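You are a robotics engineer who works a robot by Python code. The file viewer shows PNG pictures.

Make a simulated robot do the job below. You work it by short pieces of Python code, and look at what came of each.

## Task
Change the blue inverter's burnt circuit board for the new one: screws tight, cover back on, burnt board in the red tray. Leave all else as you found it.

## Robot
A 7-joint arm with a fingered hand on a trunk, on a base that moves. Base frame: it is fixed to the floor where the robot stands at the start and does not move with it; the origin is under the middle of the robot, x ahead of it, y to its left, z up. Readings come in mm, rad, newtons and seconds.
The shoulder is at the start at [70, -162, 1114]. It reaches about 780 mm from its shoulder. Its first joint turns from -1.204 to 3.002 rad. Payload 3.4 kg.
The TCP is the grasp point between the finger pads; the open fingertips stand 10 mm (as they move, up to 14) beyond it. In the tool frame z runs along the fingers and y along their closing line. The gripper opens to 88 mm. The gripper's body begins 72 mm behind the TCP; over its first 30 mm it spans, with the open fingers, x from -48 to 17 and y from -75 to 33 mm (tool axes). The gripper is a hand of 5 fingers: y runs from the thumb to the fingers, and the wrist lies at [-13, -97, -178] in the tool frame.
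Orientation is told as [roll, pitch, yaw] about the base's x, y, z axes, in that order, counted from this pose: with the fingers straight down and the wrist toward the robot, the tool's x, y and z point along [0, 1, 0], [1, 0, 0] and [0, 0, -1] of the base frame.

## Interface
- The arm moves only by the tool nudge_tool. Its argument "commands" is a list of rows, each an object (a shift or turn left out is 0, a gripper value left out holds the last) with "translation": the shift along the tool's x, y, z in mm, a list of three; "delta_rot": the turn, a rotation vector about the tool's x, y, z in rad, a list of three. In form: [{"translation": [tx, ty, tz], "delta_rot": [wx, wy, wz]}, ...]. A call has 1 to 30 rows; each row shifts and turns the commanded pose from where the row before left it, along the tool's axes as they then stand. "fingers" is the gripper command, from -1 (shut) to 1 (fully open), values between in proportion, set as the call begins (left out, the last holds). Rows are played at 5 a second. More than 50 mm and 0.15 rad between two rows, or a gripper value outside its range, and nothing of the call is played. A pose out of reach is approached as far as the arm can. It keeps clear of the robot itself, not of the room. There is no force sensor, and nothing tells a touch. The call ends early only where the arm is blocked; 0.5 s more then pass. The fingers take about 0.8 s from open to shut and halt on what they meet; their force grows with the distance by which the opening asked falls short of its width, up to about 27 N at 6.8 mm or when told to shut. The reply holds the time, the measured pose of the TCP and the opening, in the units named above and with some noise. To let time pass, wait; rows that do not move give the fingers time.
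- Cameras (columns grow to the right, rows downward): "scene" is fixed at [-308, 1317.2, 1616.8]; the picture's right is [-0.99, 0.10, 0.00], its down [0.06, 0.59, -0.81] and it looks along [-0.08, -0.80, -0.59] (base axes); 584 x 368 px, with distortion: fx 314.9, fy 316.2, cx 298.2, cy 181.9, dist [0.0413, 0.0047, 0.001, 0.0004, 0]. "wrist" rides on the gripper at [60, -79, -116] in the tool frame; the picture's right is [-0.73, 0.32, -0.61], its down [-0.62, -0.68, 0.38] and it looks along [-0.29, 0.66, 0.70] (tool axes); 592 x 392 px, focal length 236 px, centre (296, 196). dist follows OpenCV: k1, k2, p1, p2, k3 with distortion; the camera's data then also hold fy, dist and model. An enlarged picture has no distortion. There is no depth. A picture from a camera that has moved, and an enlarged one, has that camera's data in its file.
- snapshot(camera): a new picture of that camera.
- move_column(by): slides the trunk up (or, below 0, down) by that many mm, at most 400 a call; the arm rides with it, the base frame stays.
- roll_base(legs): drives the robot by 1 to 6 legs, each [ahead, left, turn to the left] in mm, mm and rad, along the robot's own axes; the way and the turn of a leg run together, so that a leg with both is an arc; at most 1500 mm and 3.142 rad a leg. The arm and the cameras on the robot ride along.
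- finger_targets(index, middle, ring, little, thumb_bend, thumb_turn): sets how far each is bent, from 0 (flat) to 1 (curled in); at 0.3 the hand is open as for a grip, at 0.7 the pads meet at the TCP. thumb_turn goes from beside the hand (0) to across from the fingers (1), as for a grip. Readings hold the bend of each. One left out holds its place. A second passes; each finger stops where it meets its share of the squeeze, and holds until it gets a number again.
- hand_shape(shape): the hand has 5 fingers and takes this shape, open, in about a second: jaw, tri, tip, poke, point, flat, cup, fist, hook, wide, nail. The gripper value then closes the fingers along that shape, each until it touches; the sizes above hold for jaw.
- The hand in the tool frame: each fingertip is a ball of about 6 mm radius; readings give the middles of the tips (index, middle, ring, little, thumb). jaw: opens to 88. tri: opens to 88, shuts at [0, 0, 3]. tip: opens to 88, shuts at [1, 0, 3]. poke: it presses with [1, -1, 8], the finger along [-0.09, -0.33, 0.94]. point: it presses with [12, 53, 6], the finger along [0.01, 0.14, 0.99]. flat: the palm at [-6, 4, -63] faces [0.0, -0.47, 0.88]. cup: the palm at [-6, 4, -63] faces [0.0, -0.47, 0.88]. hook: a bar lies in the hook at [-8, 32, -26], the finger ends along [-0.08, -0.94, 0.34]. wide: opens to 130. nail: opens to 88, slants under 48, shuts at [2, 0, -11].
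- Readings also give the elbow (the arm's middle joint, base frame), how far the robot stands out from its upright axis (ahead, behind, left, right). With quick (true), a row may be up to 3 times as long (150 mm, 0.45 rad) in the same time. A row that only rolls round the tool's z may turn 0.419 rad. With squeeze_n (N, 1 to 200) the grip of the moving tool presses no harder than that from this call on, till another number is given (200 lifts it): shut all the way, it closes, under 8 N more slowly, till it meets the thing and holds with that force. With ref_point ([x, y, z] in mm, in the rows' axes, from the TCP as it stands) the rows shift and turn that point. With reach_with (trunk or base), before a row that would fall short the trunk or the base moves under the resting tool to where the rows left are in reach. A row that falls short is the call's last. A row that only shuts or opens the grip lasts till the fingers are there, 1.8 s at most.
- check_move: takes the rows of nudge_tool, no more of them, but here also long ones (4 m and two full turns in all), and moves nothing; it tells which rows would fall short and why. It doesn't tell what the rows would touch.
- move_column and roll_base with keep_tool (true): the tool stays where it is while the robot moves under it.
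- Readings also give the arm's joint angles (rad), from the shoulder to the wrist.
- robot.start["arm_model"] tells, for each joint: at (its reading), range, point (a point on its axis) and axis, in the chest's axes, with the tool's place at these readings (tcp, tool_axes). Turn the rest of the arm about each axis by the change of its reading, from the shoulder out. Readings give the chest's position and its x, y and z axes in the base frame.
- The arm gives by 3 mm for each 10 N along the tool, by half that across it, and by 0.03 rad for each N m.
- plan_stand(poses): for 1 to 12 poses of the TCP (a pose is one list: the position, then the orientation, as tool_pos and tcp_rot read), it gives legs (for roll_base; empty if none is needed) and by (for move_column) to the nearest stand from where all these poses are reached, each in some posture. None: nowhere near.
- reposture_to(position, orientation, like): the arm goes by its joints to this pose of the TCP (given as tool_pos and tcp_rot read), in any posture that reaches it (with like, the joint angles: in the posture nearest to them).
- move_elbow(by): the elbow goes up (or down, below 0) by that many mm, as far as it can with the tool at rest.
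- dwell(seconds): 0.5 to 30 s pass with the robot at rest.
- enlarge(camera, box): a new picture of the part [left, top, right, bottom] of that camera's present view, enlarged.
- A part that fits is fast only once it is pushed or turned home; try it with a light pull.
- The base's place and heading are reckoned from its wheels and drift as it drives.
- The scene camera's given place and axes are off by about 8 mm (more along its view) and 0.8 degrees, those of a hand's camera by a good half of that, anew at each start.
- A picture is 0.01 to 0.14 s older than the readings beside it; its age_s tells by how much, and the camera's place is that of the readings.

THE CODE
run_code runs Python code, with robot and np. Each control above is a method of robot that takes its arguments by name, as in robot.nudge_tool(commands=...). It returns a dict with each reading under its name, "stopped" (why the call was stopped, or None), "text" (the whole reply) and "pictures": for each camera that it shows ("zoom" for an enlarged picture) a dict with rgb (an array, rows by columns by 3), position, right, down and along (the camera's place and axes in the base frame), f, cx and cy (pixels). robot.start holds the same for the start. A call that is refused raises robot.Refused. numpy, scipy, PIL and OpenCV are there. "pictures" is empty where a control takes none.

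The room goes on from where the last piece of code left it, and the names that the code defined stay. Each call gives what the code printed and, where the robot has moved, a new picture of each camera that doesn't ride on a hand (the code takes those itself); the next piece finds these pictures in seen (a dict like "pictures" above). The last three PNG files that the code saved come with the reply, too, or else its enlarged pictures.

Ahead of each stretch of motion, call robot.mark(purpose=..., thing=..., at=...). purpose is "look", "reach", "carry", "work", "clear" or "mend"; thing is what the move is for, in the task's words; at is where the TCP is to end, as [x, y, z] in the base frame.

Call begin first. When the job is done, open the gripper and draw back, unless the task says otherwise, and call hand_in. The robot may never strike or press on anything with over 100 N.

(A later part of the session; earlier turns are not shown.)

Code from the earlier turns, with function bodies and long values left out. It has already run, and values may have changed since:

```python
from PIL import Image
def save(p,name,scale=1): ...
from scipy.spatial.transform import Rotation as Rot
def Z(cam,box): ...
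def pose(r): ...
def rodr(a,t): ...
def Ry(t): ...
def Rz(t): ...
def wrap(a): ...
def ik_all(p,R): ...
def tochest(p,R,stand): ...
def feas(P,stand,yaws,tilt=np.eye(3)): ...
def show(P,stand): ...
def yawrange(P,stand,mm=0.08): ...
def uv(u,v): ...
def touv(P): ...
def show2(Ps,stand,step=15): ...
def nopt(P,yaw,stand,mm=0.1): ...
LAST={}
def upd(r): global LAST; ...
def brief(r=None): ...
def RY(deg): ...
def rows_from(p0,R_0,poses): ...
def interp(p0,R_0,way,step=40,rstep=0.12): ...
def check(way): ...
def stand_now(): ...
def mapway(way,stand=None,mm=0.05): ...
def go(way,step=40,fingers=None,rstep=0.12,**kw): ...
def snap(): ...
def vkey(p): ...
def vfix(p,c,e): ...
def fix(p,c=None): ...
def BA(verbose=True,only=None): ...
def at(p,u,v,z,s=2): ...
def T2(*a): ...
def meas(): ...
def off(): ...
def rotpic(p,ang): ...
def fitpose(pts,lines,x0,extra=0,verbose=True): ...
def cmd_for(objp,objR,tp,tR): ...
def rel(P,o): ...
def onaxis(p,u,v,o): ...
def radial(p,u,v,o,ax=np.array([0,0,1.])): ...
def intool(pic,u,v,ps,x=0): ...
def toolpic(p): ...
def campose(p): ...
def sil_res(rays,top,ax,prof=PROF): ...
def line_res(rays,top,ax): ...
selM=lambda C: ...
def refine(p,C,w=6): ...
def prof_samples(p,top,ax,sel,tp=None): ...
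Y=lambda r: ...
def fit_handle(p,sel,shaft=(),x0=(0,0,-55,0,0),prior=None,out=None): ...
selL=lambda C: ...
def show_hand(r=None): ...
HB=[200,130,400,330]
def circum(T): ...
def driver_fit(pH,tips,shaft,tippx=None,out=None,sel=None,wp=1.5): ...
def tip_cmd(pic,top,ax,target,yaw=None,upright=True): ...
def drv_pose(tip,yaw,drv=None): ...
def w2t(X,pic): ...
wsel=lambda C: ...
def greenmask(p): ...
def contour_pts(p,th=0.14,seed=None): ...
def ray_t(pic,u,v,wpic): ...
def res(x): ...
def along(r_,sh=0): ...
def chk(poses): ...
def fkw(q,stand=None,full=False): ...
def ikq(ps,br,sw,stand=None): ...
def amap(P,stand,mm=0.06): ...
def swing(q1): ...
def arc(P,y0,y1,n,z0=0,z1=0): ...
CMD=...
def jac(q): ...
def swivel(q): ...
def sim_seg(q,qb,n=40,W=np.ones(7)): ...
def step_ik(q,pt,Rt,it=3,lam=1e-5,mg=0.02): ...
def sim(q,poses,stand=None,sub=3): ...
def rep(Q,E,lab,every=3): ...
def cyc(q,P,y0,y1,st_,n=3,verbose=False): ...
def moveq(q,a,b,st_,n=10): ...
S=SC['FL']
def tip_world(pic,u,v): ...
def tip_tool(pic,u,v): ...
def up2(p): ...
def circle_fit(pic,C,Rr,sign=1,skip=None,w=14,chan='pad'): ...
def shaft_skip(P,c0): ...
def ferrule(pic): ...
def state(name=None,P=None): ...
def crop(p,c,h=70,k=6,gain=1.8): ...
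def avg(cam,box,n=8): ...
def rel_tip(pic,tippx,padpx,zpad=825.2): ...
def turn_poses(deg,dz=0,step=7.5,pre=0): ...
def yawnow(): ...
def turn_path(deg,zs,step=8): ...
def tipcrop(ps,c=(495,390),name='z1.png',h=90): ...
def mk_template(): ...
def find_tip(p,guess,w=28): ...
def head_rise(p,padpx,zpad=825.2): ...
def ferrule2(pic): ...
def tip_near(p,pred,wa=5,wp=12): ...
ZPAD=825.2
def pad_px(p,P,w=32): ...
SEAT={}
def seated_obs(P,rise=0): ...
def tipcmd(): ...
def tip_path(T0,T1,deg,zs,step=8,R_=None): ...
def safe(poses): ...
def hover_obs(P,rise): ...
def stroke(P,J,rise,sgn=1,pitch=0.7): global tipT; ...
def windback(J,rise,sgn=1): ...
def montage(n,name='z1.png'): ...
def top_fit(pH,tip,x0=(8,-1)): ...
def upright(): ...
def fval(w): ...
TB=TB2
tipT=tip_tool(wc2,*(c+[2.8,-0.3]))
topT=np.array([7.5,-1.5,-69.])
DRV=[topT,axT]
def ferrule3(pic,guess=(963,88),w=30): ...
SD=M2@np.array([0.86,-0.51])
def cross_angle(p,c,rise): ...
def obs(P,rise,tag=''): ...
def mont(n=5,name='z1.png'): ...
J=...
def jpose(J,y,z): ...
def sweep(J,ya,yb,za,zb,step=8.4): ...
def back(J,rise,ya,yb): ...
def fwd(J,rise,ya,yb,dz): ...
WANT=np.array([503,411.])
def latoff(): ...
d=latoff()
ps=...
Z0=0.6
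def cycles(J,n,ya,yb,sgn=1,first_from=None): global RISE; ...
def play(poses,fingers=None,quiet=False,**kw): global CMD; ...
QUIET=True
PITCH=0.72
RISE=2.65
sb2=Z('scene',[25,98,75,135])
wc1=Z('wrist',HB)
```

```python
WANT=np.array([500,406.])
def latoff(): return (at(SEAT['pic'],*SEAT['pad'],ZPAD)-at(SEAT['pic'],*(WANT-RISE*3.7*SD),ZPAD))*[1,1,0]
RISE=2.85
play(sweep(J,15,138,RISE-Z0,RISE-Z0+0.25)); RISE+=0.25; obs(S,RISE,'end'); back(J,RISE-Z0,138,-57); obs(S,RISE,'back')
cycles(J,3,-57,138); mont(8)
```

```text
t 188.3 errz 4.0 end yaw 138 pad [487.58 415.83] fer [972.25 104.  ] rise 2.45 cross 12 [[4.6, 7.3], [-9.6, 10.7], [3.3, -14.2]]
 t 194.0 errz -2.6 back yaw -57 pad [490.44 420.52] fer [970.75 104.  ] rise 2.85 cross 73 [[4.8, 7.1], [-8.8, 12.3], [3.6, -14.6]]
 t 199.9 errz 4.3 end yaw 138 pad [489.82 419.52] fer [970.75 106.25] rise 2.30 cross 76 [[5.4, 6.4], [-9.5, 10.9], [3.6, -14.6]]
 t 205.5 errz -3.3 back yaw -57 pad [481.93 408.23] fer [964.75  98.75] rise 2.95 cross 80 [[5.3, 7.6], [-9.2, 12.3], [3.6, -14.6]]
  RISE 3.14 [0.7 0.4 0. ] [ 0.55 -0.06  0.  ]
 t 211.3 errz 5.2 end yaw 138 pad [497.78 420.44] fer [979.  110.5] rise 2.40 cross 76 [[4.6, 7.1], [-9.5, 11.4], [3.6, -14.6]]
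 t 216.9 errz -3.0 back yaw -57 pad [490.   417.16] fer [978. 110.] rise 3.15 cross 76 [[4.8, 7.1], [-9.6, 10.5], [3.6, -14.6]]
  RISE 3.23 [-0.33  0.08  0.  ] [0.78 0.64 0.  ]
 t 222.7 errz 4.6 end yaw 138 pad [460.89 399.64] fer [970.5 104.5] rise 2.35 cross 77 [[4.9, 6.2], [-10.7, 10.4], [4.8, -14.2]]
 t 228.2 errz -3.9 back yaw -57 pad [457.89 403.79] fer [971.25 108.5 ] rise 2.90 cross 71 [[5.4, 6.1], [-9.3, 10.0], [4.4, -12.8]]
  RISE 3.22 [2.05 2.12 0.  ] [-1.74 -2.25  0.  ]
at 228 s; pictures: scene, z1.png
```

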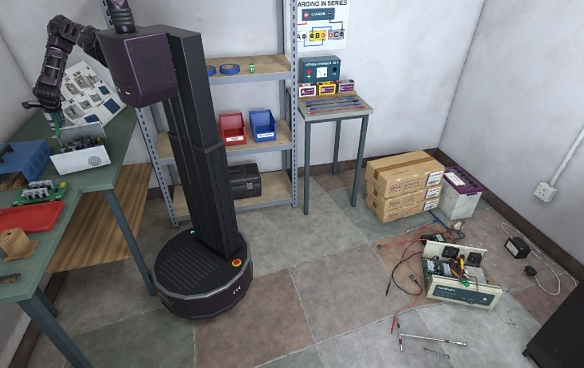

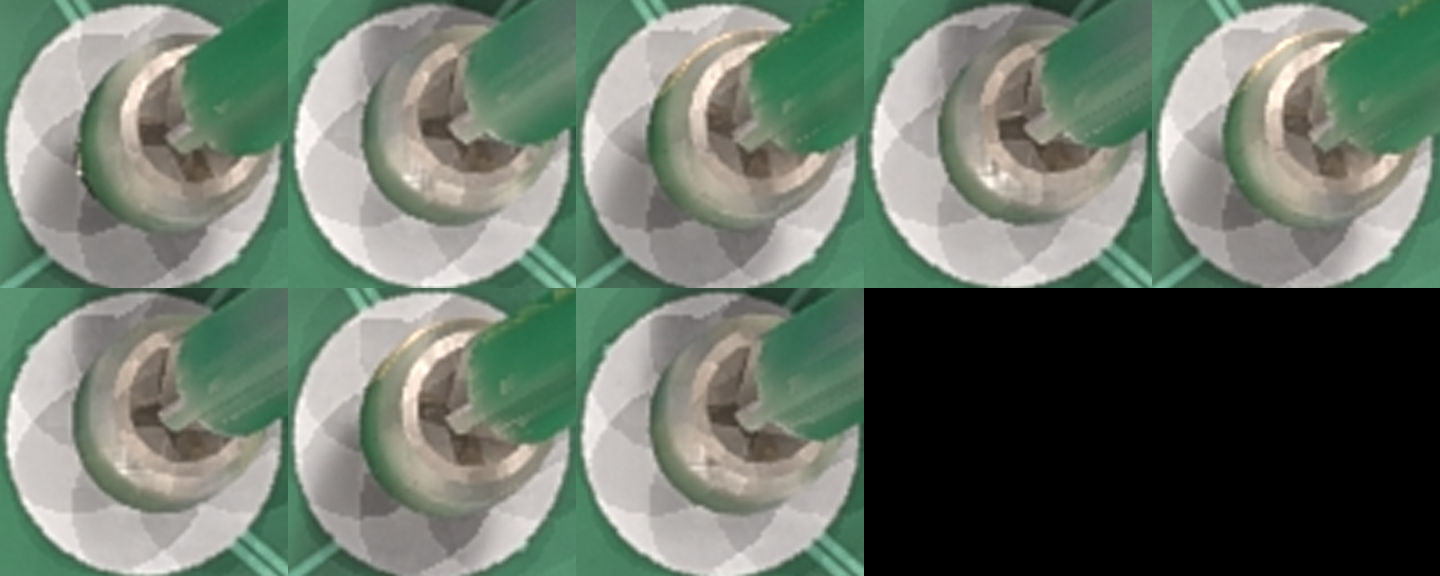

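```python
import inspect
p=avg('wrist',TB,3); save(p,'a.png',2)
w=robot.snapshot(camera='wrist')['pictures']['wrist']; save(w,'b.png',2)
s=avg('scene',[110,60,290,175],4); save(s,'c.png',2)
print(tipcmd(), meas())
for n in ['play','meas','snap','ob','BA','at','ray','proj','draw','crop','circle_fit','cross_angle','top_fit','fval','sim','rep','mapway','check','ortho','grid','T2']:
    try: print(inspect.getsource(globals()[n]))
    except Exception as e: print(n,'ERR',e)
```

```text
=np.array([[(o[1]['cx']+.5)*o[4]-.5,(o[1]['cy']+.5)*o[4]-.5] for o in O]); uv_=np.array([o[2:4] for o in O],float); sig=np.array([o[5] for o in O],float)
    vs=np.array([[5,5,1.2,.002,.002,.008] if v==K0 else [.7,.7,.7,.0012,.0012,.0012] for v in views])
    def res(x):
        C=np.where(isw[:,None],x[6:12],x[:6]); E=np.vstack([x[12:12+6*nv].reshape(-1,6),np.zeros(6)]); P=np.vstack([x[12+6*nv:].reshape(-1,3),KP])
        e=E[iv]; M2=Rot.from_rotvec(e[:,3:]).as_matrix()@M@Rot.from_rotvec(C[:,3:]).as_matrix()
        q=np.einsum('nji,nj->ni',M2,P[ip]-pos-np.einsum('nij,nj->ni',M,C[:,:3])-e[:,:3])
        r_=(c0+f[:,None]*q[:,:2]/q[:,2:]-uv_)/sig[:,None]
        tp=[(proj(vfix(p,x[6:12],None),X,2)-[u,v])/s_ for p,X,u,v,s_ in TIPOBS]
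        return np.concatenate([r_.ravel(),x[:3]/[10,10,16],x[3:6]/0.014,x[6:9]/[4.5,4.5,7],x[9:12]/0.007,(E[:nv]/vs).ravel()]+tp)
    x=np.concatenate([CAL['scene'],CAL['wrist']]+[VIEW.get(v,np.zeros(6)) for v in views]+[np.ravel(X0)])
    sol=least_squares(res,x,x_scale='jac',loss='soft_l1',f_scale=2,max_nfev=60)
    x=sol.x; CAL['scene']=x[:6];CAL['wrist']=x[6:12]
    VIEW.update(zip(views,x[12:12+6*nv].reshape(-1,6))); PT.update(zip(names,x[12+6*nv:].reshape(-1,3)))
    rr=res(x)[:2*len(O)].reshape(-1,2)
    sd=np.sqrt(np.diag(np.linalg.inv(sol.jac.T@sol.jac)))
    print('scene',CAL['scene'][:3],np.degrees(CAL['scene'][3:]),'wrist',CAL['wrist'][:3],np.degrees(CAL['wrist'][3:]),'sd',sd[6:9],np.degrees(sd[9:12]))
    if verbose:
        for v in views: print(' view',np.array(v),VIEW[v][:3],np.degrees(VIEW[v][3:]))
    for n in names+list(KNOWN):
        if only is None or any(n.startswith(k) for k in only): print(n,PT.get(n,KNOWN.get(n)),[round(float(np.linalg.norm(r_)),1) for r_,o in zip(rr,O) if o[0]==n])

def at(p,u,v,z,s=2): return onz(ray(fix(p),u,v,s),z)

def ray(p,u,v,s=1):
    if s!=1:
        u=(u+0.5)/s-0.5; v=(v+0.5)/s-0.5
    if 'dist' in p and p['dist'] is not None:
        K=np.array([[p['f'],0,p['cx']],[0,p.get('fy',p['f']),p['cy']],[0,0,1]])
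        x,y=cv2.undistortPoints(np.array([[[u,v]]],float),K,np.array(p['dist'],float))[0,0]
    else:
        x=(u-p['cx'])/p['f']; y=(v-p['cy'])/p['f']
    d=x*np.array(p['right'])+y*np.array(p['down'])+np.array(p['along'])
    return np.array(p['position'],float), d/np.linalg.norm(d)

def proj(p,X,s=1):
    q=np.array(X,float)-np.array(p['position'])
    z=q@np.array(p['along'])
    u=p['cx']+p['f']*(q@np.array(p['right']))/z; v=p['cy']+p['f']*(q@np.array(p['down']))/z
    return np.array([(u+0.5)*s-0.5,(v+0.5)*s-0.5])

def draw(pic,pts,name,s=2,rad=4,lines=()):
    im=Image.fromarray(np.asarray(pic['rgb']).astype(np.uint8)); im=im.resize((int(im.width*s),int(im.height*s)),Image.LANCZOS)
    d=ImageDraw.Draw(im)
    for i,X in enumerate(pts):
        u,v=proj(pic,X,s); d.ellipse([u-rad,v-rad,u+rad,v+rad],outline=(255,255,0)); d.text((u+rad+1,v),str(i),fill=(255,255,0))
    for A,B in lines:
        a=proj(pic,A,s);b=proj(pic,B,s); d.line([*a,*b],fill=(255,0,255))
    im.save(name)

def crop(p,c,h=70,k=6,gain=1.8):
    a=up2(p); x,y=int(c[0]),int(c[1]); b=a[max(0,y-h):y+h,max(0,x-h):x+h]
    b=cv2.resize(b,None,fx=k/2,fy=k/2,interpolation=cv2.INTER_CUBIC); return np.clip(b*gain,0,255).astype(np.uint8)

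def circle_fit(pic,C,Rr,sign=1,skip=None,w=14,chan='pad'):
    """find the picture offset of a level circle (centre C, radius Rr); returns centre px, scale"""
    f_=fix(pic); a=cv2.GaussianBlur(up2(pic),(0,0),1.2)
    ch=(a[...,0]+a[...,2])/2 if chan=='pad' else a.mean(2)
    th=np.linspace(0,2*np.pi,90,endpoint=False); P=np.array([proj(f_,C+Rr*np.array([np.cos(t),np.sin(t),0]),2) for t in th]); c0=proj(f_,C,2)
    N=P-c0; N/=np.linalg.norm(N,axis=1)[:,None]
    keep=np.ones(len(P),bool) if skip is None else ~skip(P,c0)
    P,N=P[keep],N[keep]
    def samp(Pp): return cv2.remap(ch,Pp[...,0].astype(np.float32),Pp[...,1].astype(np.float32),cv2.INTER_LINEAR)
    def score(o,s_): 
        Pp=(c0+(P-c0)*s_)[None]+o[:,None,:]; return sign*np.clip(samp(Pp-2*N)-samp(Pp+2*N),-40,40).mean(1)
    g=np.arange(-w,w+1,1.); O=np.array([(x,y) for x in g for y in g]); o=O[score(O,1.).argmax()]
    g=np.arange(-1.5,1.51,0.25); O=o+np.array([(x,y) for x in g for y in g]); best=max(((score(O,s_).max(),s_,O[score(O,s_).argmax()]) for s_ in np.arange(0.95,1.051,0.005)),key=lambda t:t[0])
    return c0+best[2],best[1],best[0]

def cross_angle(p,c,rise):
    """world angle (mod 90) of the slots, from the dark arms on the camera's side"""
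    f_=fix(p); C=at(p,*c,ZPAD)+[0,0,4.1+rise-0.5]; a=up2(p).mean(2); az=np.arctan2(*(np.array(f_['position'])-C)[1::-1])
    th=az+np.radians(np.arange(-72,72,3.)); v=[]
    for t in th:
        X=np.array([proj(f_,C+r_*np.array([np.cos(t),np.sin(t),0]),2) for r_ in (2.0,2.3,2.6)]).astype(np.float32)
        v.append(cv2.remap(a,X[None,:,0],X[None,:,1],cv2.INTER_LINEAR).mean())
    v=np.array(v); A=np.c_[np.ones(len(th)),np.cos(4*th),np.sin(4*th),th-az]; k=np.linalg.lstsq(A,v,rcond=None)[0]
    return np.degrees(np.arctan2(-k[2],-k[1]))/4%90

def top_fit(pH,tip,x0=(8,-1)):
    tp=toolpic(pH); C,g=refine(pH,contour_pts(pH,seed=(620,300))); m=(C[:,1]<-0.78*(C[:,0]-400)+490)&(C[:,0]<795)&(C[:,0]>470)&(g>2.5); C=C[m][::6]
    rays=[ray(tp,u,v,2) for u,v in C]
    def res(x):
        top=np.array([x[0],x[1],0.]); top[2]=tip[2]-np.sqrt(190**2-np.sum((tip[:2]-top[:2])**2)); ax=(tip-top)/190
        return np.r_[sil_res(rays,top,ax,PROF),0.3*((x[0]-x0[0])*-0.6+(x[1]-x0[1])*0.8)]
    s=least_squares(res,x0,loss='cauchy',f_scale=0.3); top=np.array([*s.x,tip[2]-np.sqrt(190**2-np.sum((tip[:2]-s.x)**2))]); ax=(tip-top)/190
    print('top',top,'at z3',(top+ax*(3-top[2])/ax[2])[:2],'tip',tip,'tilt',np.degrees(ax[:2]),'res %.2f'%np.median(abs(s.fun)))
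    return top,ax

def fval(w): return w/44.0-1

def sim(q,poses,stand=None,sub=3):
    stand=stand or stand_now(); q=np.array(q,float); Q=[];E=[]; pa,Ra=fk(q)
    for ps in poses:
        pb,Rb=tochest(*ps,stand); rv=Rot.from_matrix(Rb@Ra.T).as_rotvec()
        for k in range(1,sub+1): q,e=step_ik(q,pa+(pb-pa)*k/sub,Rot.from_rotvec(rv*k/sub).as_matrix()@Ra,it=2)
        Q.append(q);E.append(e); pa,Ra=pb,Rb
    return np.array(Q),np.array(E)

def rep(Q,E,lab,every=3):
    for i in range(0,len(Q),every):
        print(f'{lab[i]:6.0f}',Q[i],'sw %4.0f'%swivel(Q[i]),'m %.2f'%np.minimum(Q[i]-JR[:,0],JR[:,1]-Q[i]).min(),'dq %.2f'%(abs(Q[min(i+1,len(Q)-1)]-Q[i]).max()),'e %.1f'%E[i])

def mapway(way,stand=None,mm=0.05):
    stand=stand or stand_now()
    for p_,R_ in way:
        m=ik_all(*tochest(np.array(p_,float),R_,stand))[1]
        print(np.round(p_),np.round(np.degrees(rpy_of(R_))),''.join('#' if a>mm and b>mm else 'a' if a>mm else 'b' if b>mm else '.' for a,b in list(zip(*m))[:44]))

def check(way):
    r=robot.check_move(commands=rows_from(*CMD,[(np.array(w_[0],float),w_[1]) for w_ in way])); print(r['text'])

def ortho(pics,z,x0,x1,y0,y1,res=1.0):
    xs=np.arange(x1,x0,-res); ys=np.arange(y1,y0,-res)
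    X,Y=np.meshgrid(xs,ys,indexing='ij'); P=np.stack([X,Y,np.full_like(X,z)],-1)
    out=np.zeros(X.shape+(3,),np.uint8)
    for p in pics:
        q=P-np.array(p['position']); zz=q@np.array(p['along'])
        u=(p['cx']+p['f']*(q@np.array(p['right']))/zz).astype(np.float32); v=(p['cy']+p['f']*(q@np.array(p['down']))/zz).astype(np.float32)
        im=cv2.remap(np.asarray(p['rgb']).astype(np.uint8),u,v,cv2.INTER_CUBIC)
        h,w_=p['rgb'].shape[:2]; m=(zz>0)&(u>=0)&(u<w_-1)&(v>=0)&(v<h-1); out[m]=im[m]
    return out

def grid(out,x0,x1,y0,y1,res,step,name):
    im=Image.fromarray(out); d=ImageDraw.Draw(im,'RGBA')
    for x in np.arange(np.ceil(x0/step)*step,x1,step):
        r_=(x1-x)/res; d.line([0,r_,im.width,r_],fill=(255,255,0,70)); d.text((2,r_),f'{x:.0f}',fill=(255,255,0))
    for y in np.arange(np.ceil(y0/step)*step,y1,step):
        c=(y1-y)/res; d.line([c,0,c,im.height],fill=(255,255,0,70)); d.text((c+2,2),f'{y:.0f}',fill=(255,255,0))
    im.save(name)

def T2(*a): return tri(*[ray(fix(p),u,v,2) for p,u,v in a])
at 228 s; pictures: a.png, b.png, c.png
```

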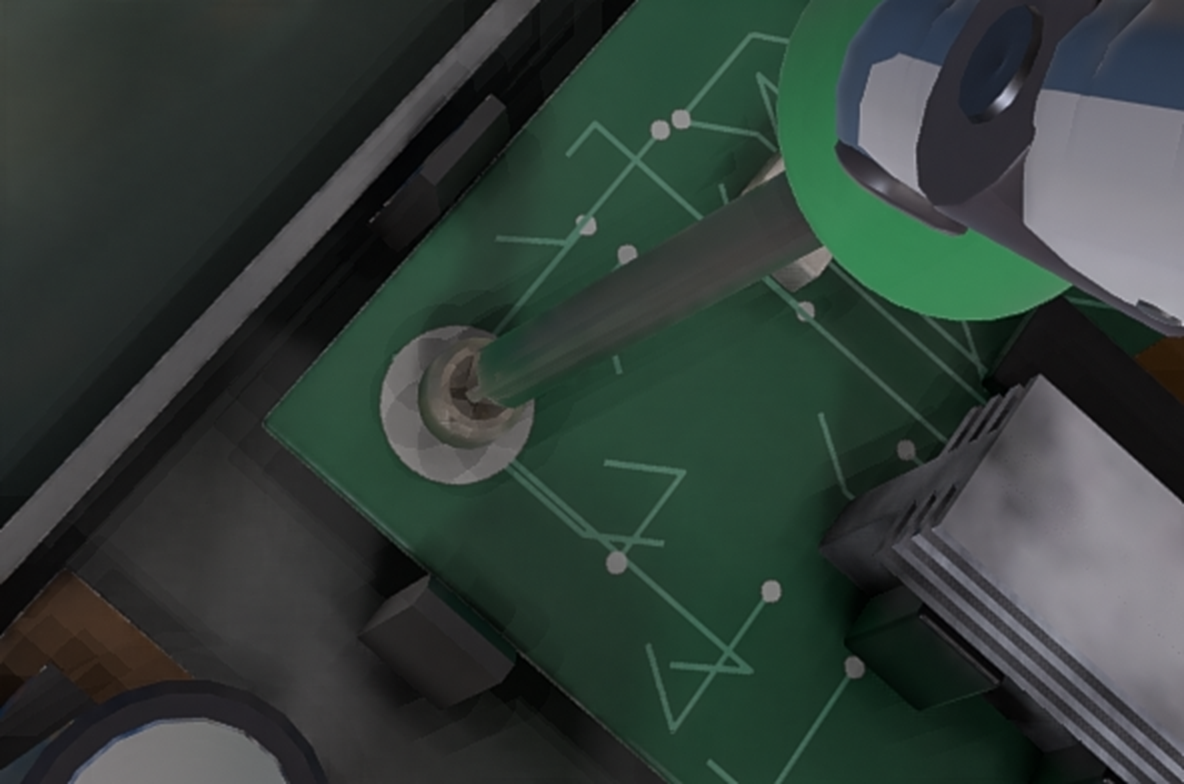

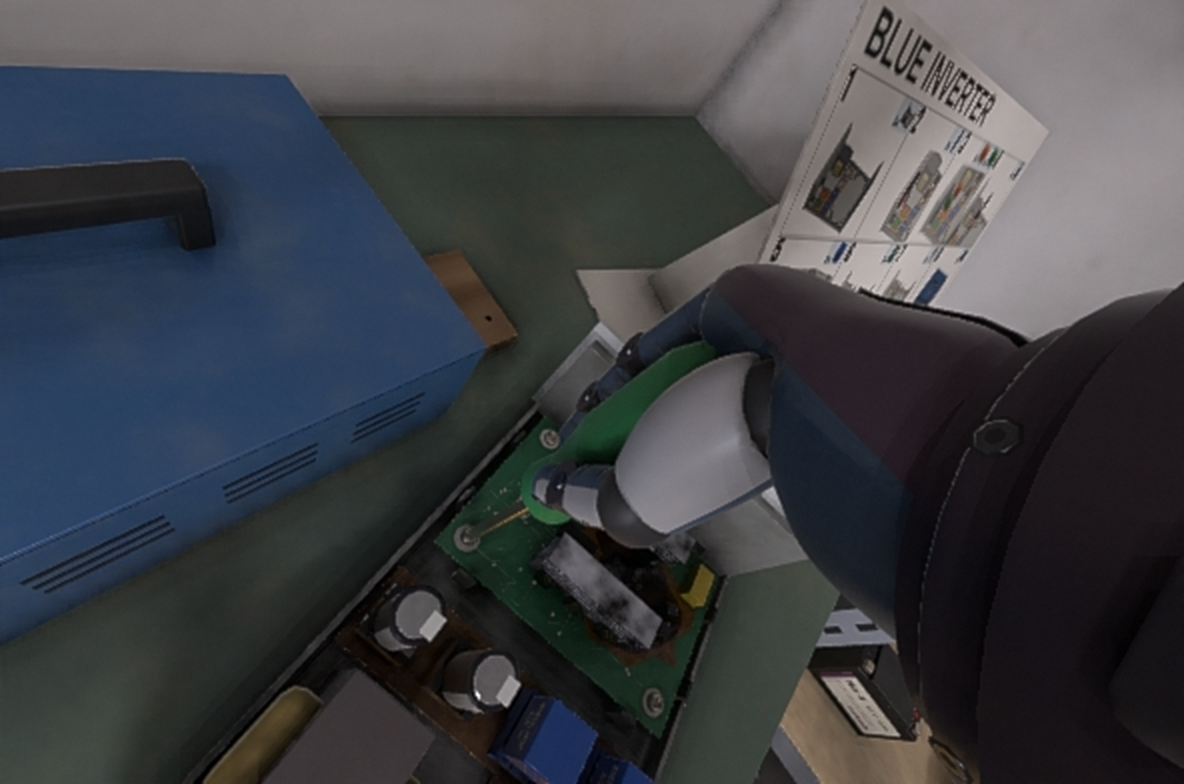

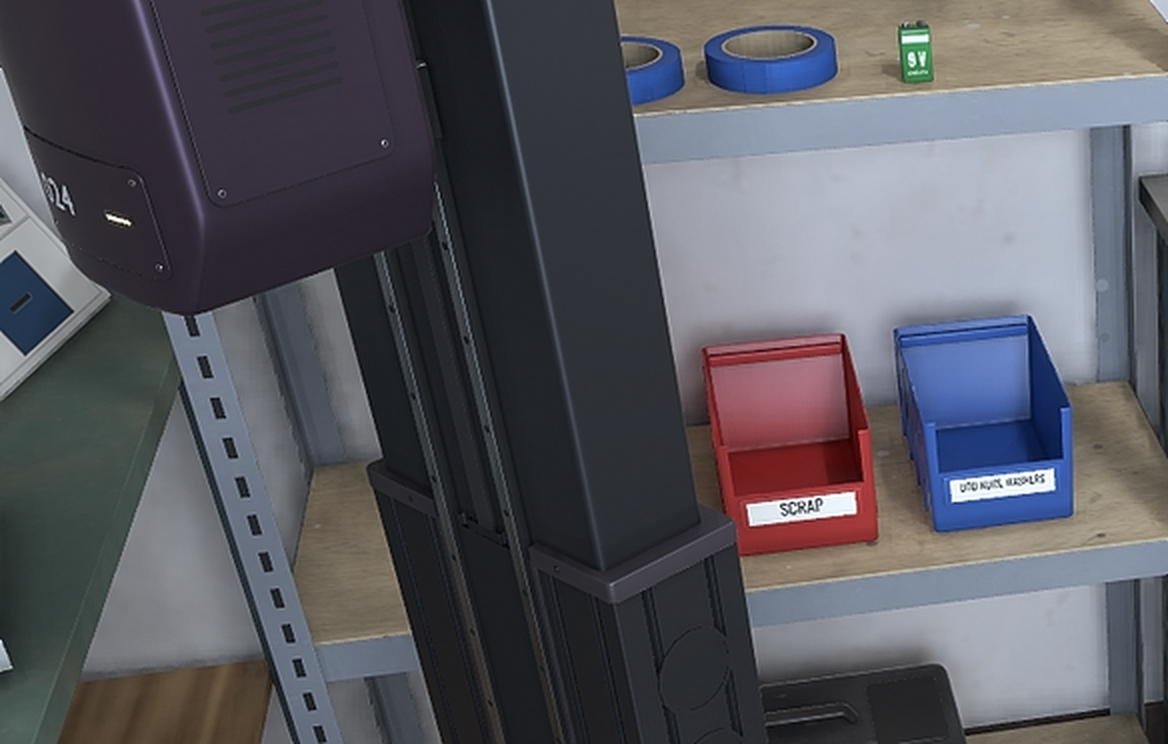

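```python
pI=avg('wrist',[380,10,530,160],4); save(pI,'a.png',2)
pN=avg('wrist',[280,320,380,386],4); save(pN,'b.png',2)
pHo=avg('wrist',[195,115,295,181],4); save(pHo,'c.png',2)
print(tipcmd(), meas())
```

```text
[590.61 -79.63 833.55] (array([590.5, -80.6, 950.2]), array([[ 0.83,  0.55,  0.11],
       [ 0.54, -0.84,  0.1 ],
       [ 0.14, -0.02, -0.99]]))
at 228 s; pictures: a.png, b.png, c.png
```

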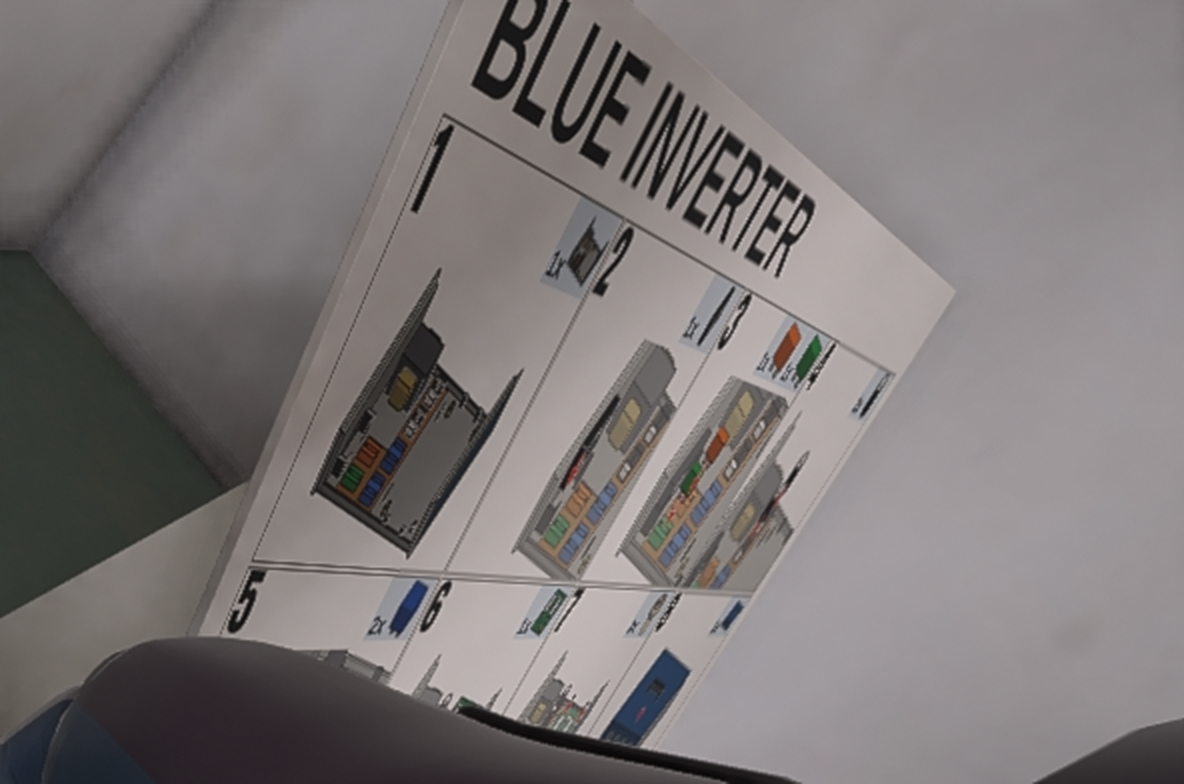

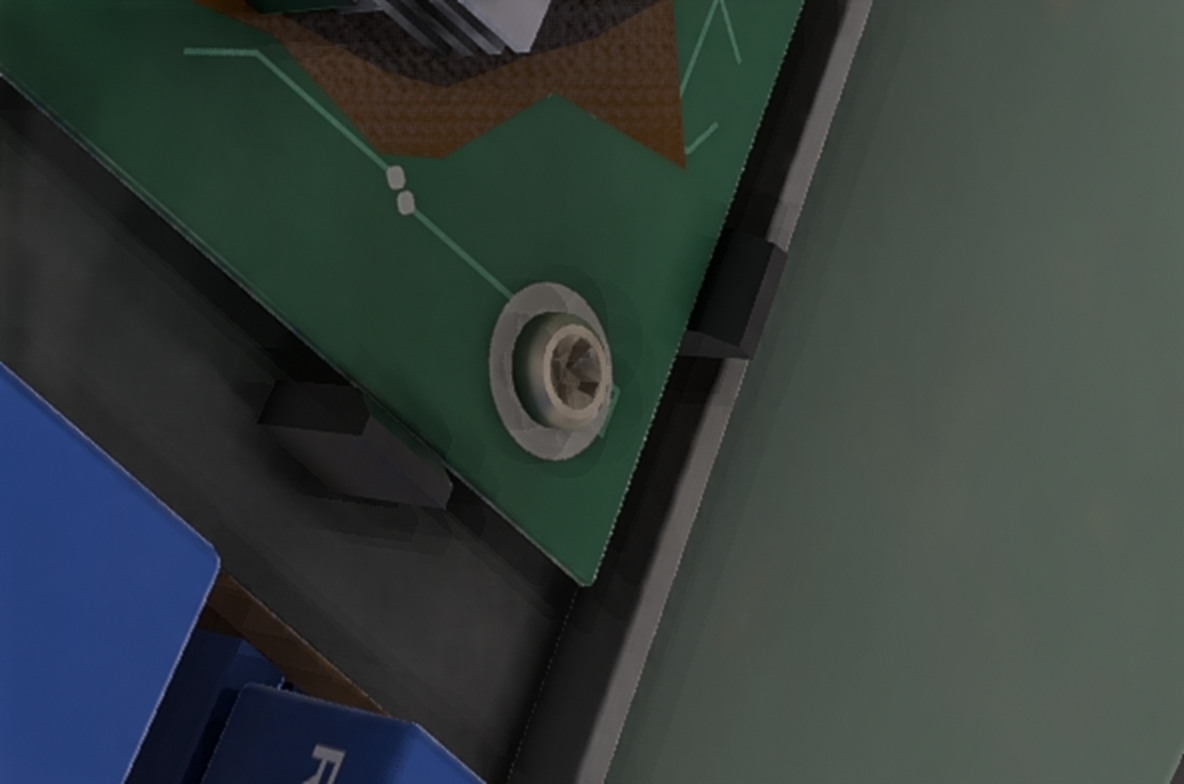

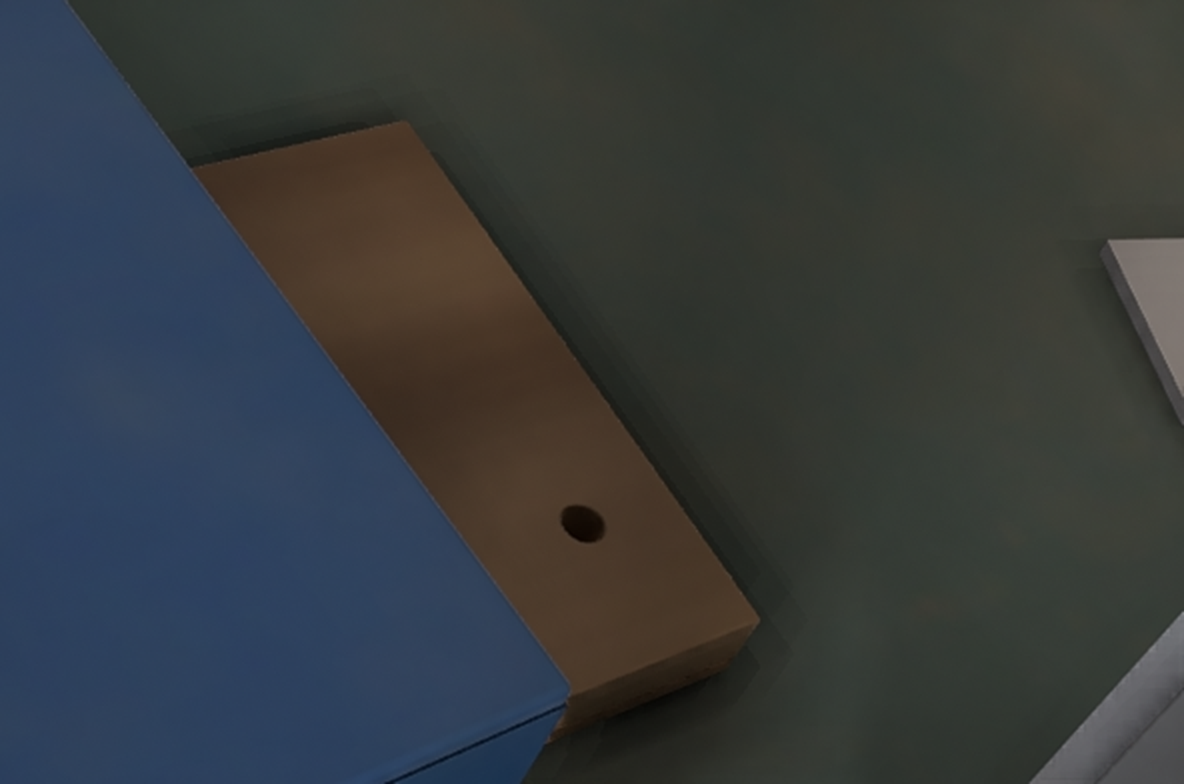

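```python
robot.mark(purpose='carry',thing='far left screw',at=[float(x) for x in CMD[0]+[0,0,25]])
CS=[]
obs(J['P'],2.7,'before')
go([(CMD[0]+[0,0,5],CMD[1])],step=2.5)
p=avg('wrist',TB,3); save(p,'a.png',2)
c,s_,sc_=pad_px(p,J['P']); print(c,ferrule3(p),head_rise(p,c,ZPAD),LAST['fingertips'])
```

```text
before yaw -57 pad [457.89 403.79] fer [971.25 108.5 ] rise 2.90 cross 67 [[5.4, 6.1], [-9.3, 10.0], [4.4, -12.8]]
 t 229.1 errz -6.2[471.12 412.73] [980.5 105. ] (np.float64(4.800000000000006), np.float32(39.045742)) [[4.8, 7.0, 2.0], [-10.2, 10.2, 2.2], [-23.0, 6.2, -0.4], [-35.8, 8.3, -10.0], [3.8, -12.3, 1.4]]
at 229 s; pictures: scene, a.png
```

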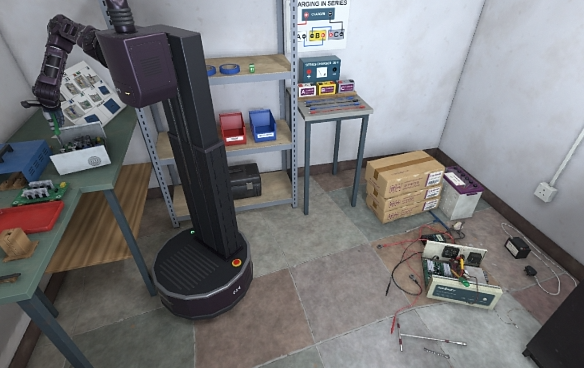

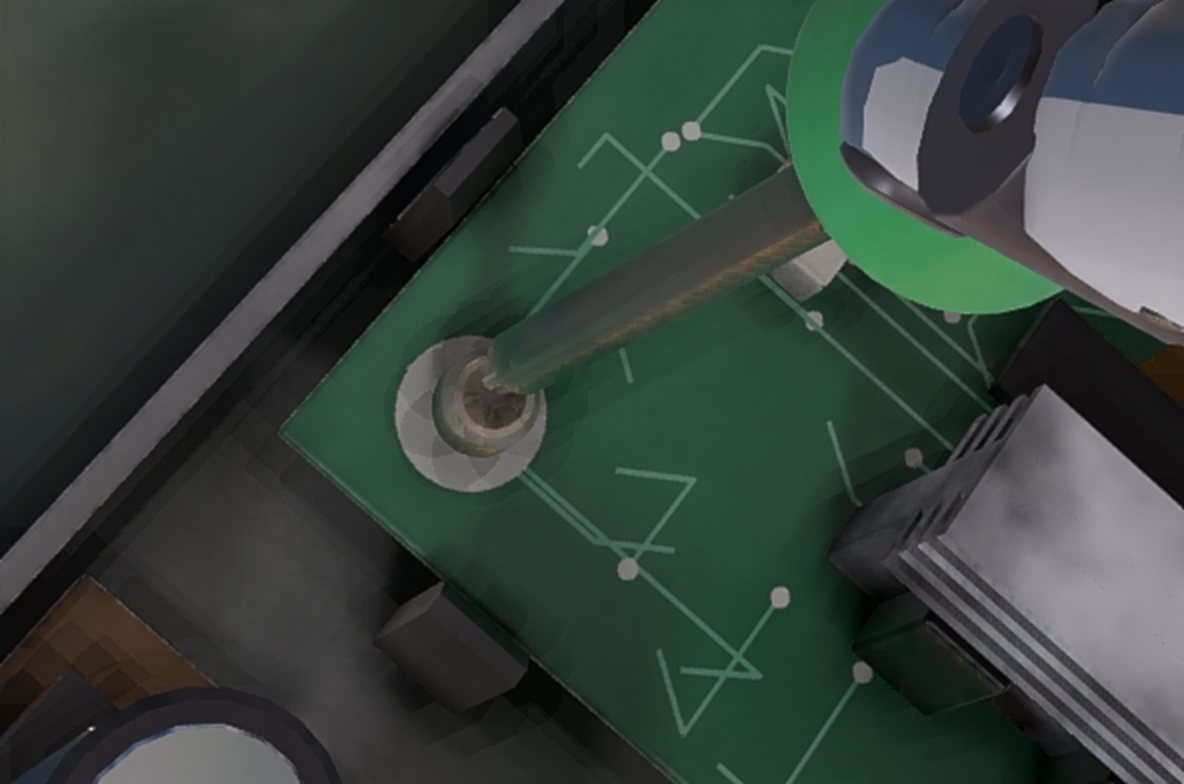

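```python
print(LAST['text'])
ZB=[215,258,255,284]
p=avg('wrist',ZB,8); 
a=np.clip(p['rgb']*1.8,0,255); q=dict(p); q['rgb']=a; save(q,'a.png',2); print(p['rgb'].shape,p['f'])
s=avg('scene',[20,95,117,157],8); save(s,'b.png',2)
s=avg('scene',[0,150,117,300],8); save(s,'c.png',2)
```

```text
time_s: 229.1
tool_pos: [590.2, -80.6, 952.9]
tcp_rot: [0.144, 0.026, -0.989]
width: 13.2
shape: jaw
bend: [0.71, 0.66, 0.7, 0.7, 0.62, 0.99]
fingertips: [[4.8, 7.0, 2.0], [-10.2, 10.2, 2.2], [-23.0, 6.2, -0.4], [-35.8, 8.3, -10.0], [3.8, -12.3, 1.4]]
joint angles: [0.836, 1.742, -1.649, 2.145, 0.621, -1.278, 2.672]
elbow: [440.2, -198.9, 1313.1]
joints allow a turn about the tool's z of: [0.698, -1.571]
trunk travel left (down, up): [-785.0, 155.0]
robot x, y, heading: [64.1, 90.1, 0.804]
stands out: [319.0, 261.0, 261.0, 539.0]
chest position: [69.2, 89.1, 1297.5]
chest axes: [[0.6954, 0.7187, 0.0003], [-0.7187, 0.6954, 0.0025], [0.0016, -0.002, 1.0]]
(392, 592, 3) 3493.2
at 229 s; pictures: a.png, b.png, c.png
```

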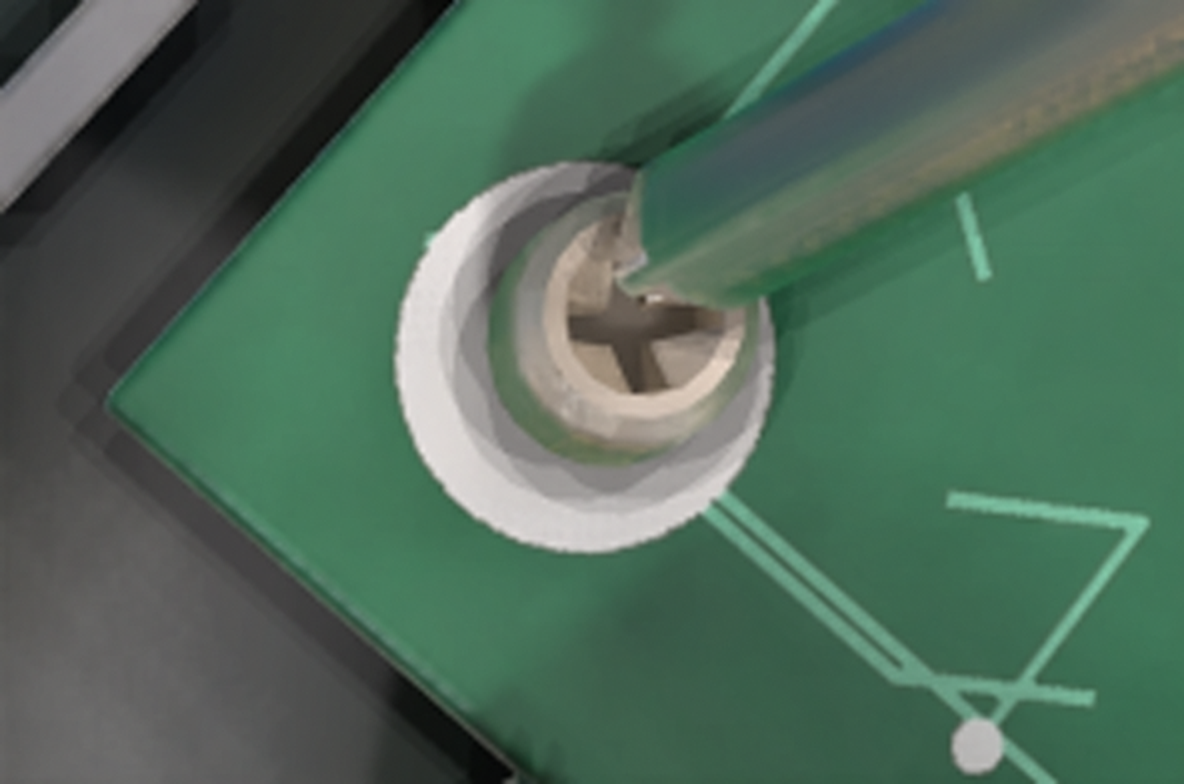

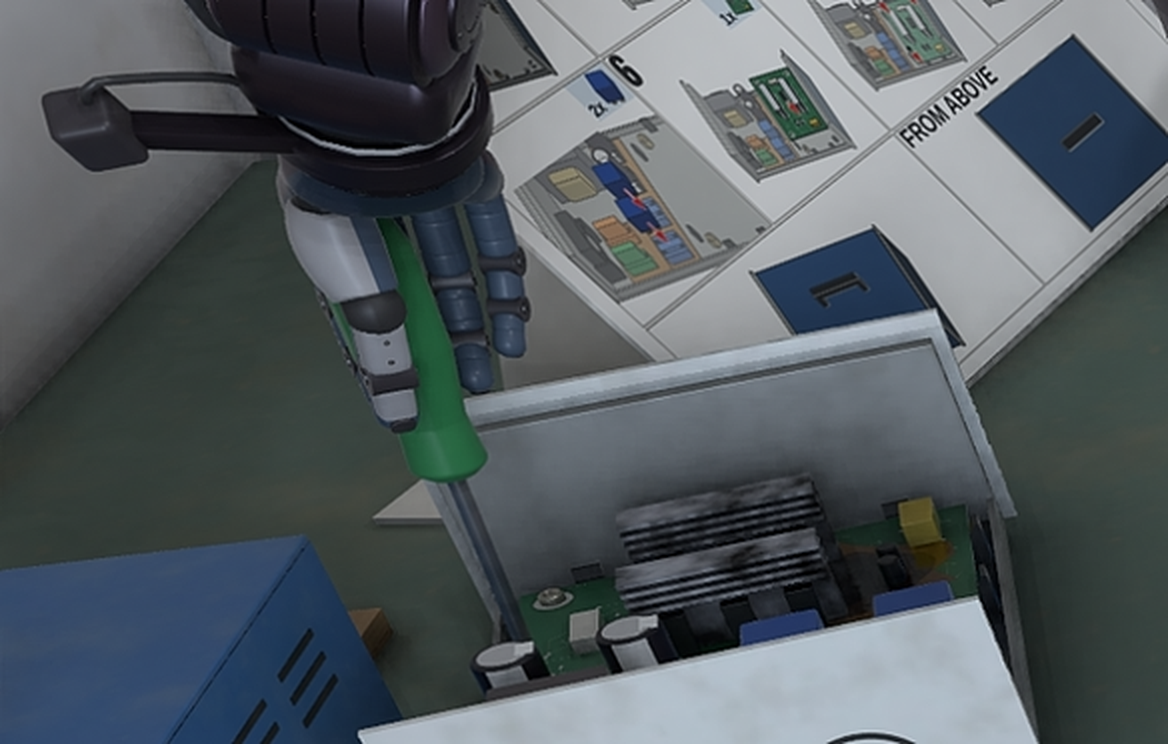

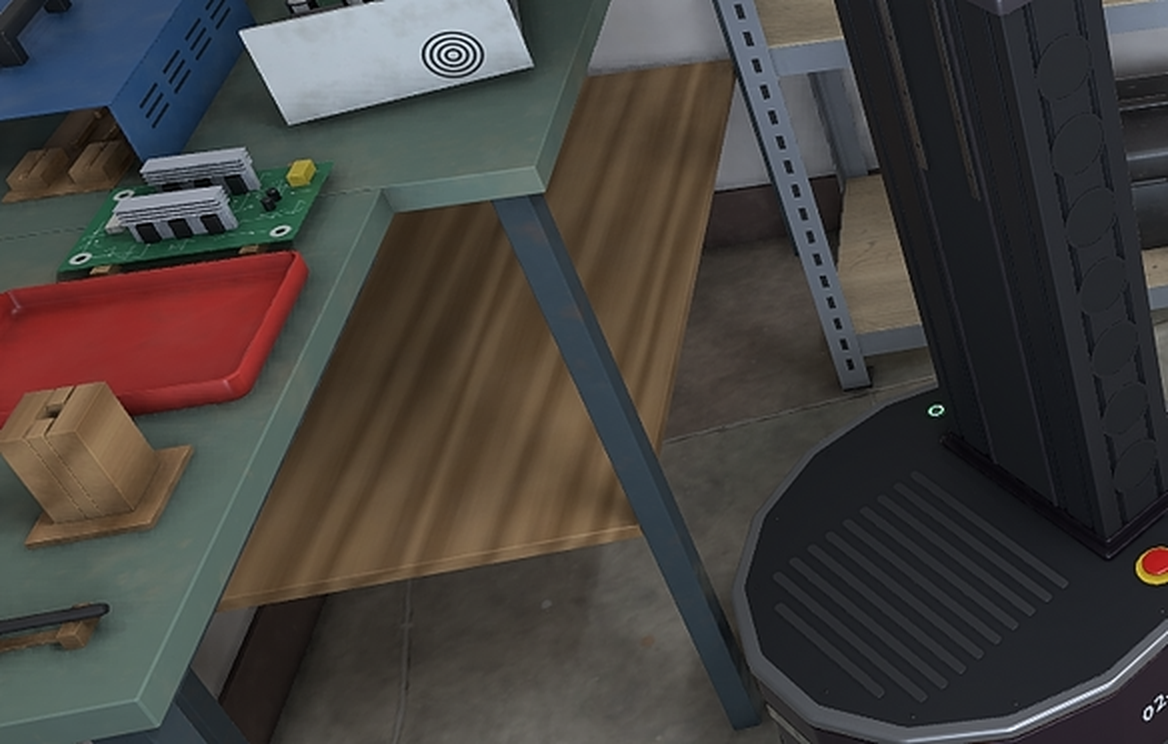

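```python
p=avg('wrist',TB,6); c,s_,sc_=pad_px(p,J['P']); print(c,s_,ferrule3(p))
t=tip_near(p,np.array([485,382.]),wa=8); print('tip px',t, 'rel',rel_tip(p,t,c), tip_tool(p,*t))
print(rel_tip(p,(483,380),c),tip_tool(p,483,380))
pH=avg('wrist',HB,4); save(pH,'b.png',2)
top_fit(pH,tip_tool(p,483,380))
print(DRV,tipT,topT)
Image.fromarray(crop(p,c,h=100,k=7)).save('a.png')
print(cross_angle(p,c,2.8))
```

```text
[471.12 412.73] 0.995 [980.5 105. ]
tip px [483.88 383.97] rel [1.31 0.56 7.65] [-14.37   3.55 119.7 ]
[1.66 0.49 7.69] [-14.11   3.79 119.69]
top [  3.01  -2.85 -69.42] at z3 [-3.55 -0.31] tip [-14.11   3.79 119.69] tilt [-5.17  2.  ] res 0.07
[array([  7.5,  -1.5, -69. ]), array([-0.13,  0.02,  0.99])] [-16.43   2.77 119.38] [  7.5  -1.5 -69. ]
61.283114651504235
at 229 s; pictures: b.png, a.png
```

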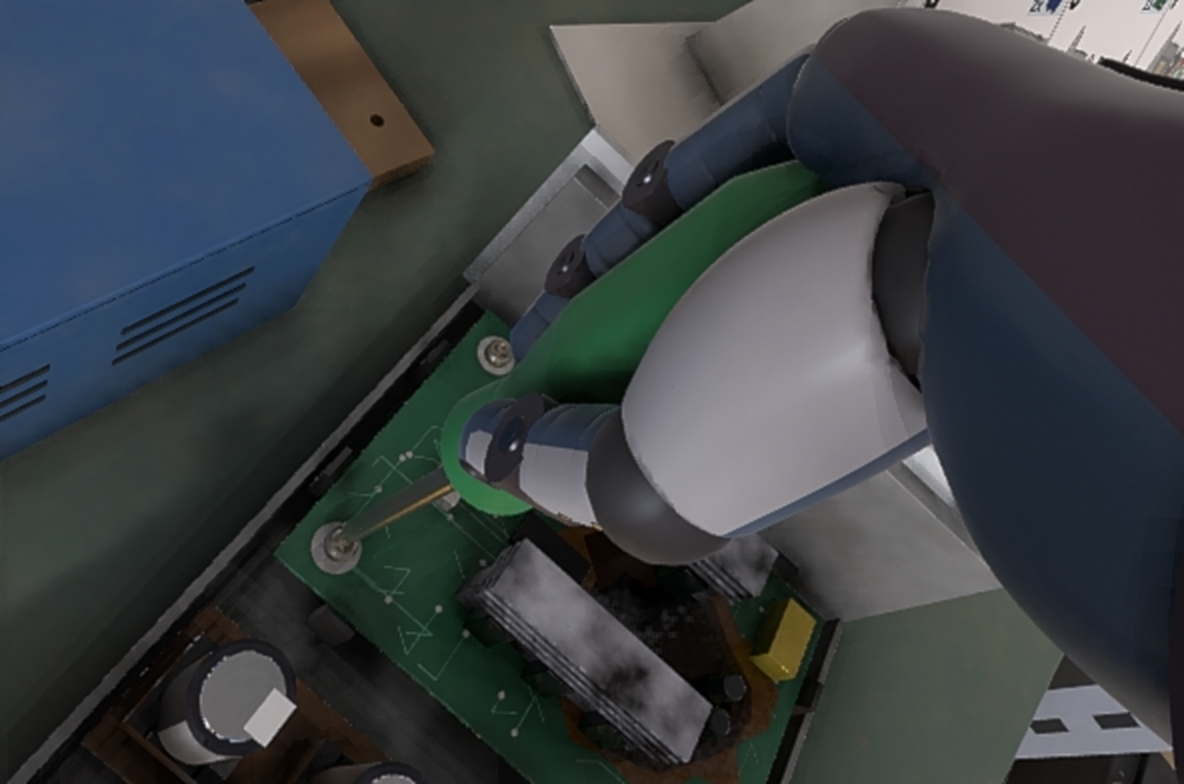

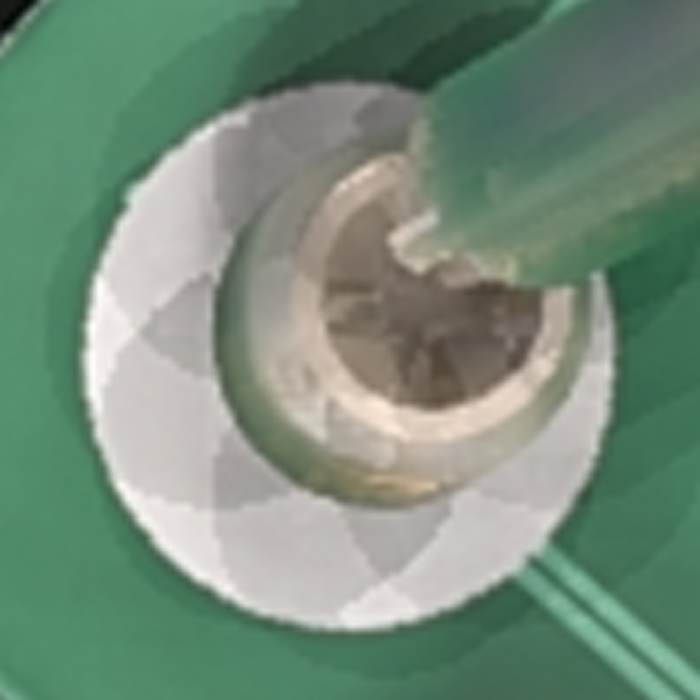

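```python
def set_drv(top,tip):
    global DRV,tipT,topT
    topT=np.array(top,float); tipT=np.array(tip,float); DRV=[topT,(tipT-topT)/np.linalg.norm(tipT-topT)]
def R0_now():
    return drv_pose([0,0,0],0)[1]
set_drv([3.0,-2.85,-69.4],[-14.25,3.65,119.7])
T=tipcmd(); print(T)
J['R0']=R0_now(); J['T0']=np.array([T[0]-1.5,T[1]-0.5,821.9]); J['y0']=-57.; J['y1']=123.
RISE=2.8
robot.mark(purpose='mend',thing='far left screw',at=[float(x) for x in jpose(J,138,RISE-Z0)[0]])
ps=[jpose(J,-57,RISE-Z0+14),jpose(J,-57,RISE-Z0+10),jpose(J,-57,RISE-Z0+5),jpose(J,-57,RISE-Z0)]
safe(ps); play(ps)
CS=[]; obs(J['P'],RISE,'seated'); print(latoff()); save(SEAT['pic'],'a.png',2); mont(1)
```

```text
[592.93 -79.17 838.5 ]
 t 230.4 errz 5.2 seated yaw -57 pad [462.1  411.46] fer [971.5  114.75] rise 2.80 cross 79 [[4.9, 6.6], [-10.2, 10.2], [4.8, -13.7]]
[1.24 2.39 0.  ]
at 230 s; pictures: scene, a.png, z1.png
```

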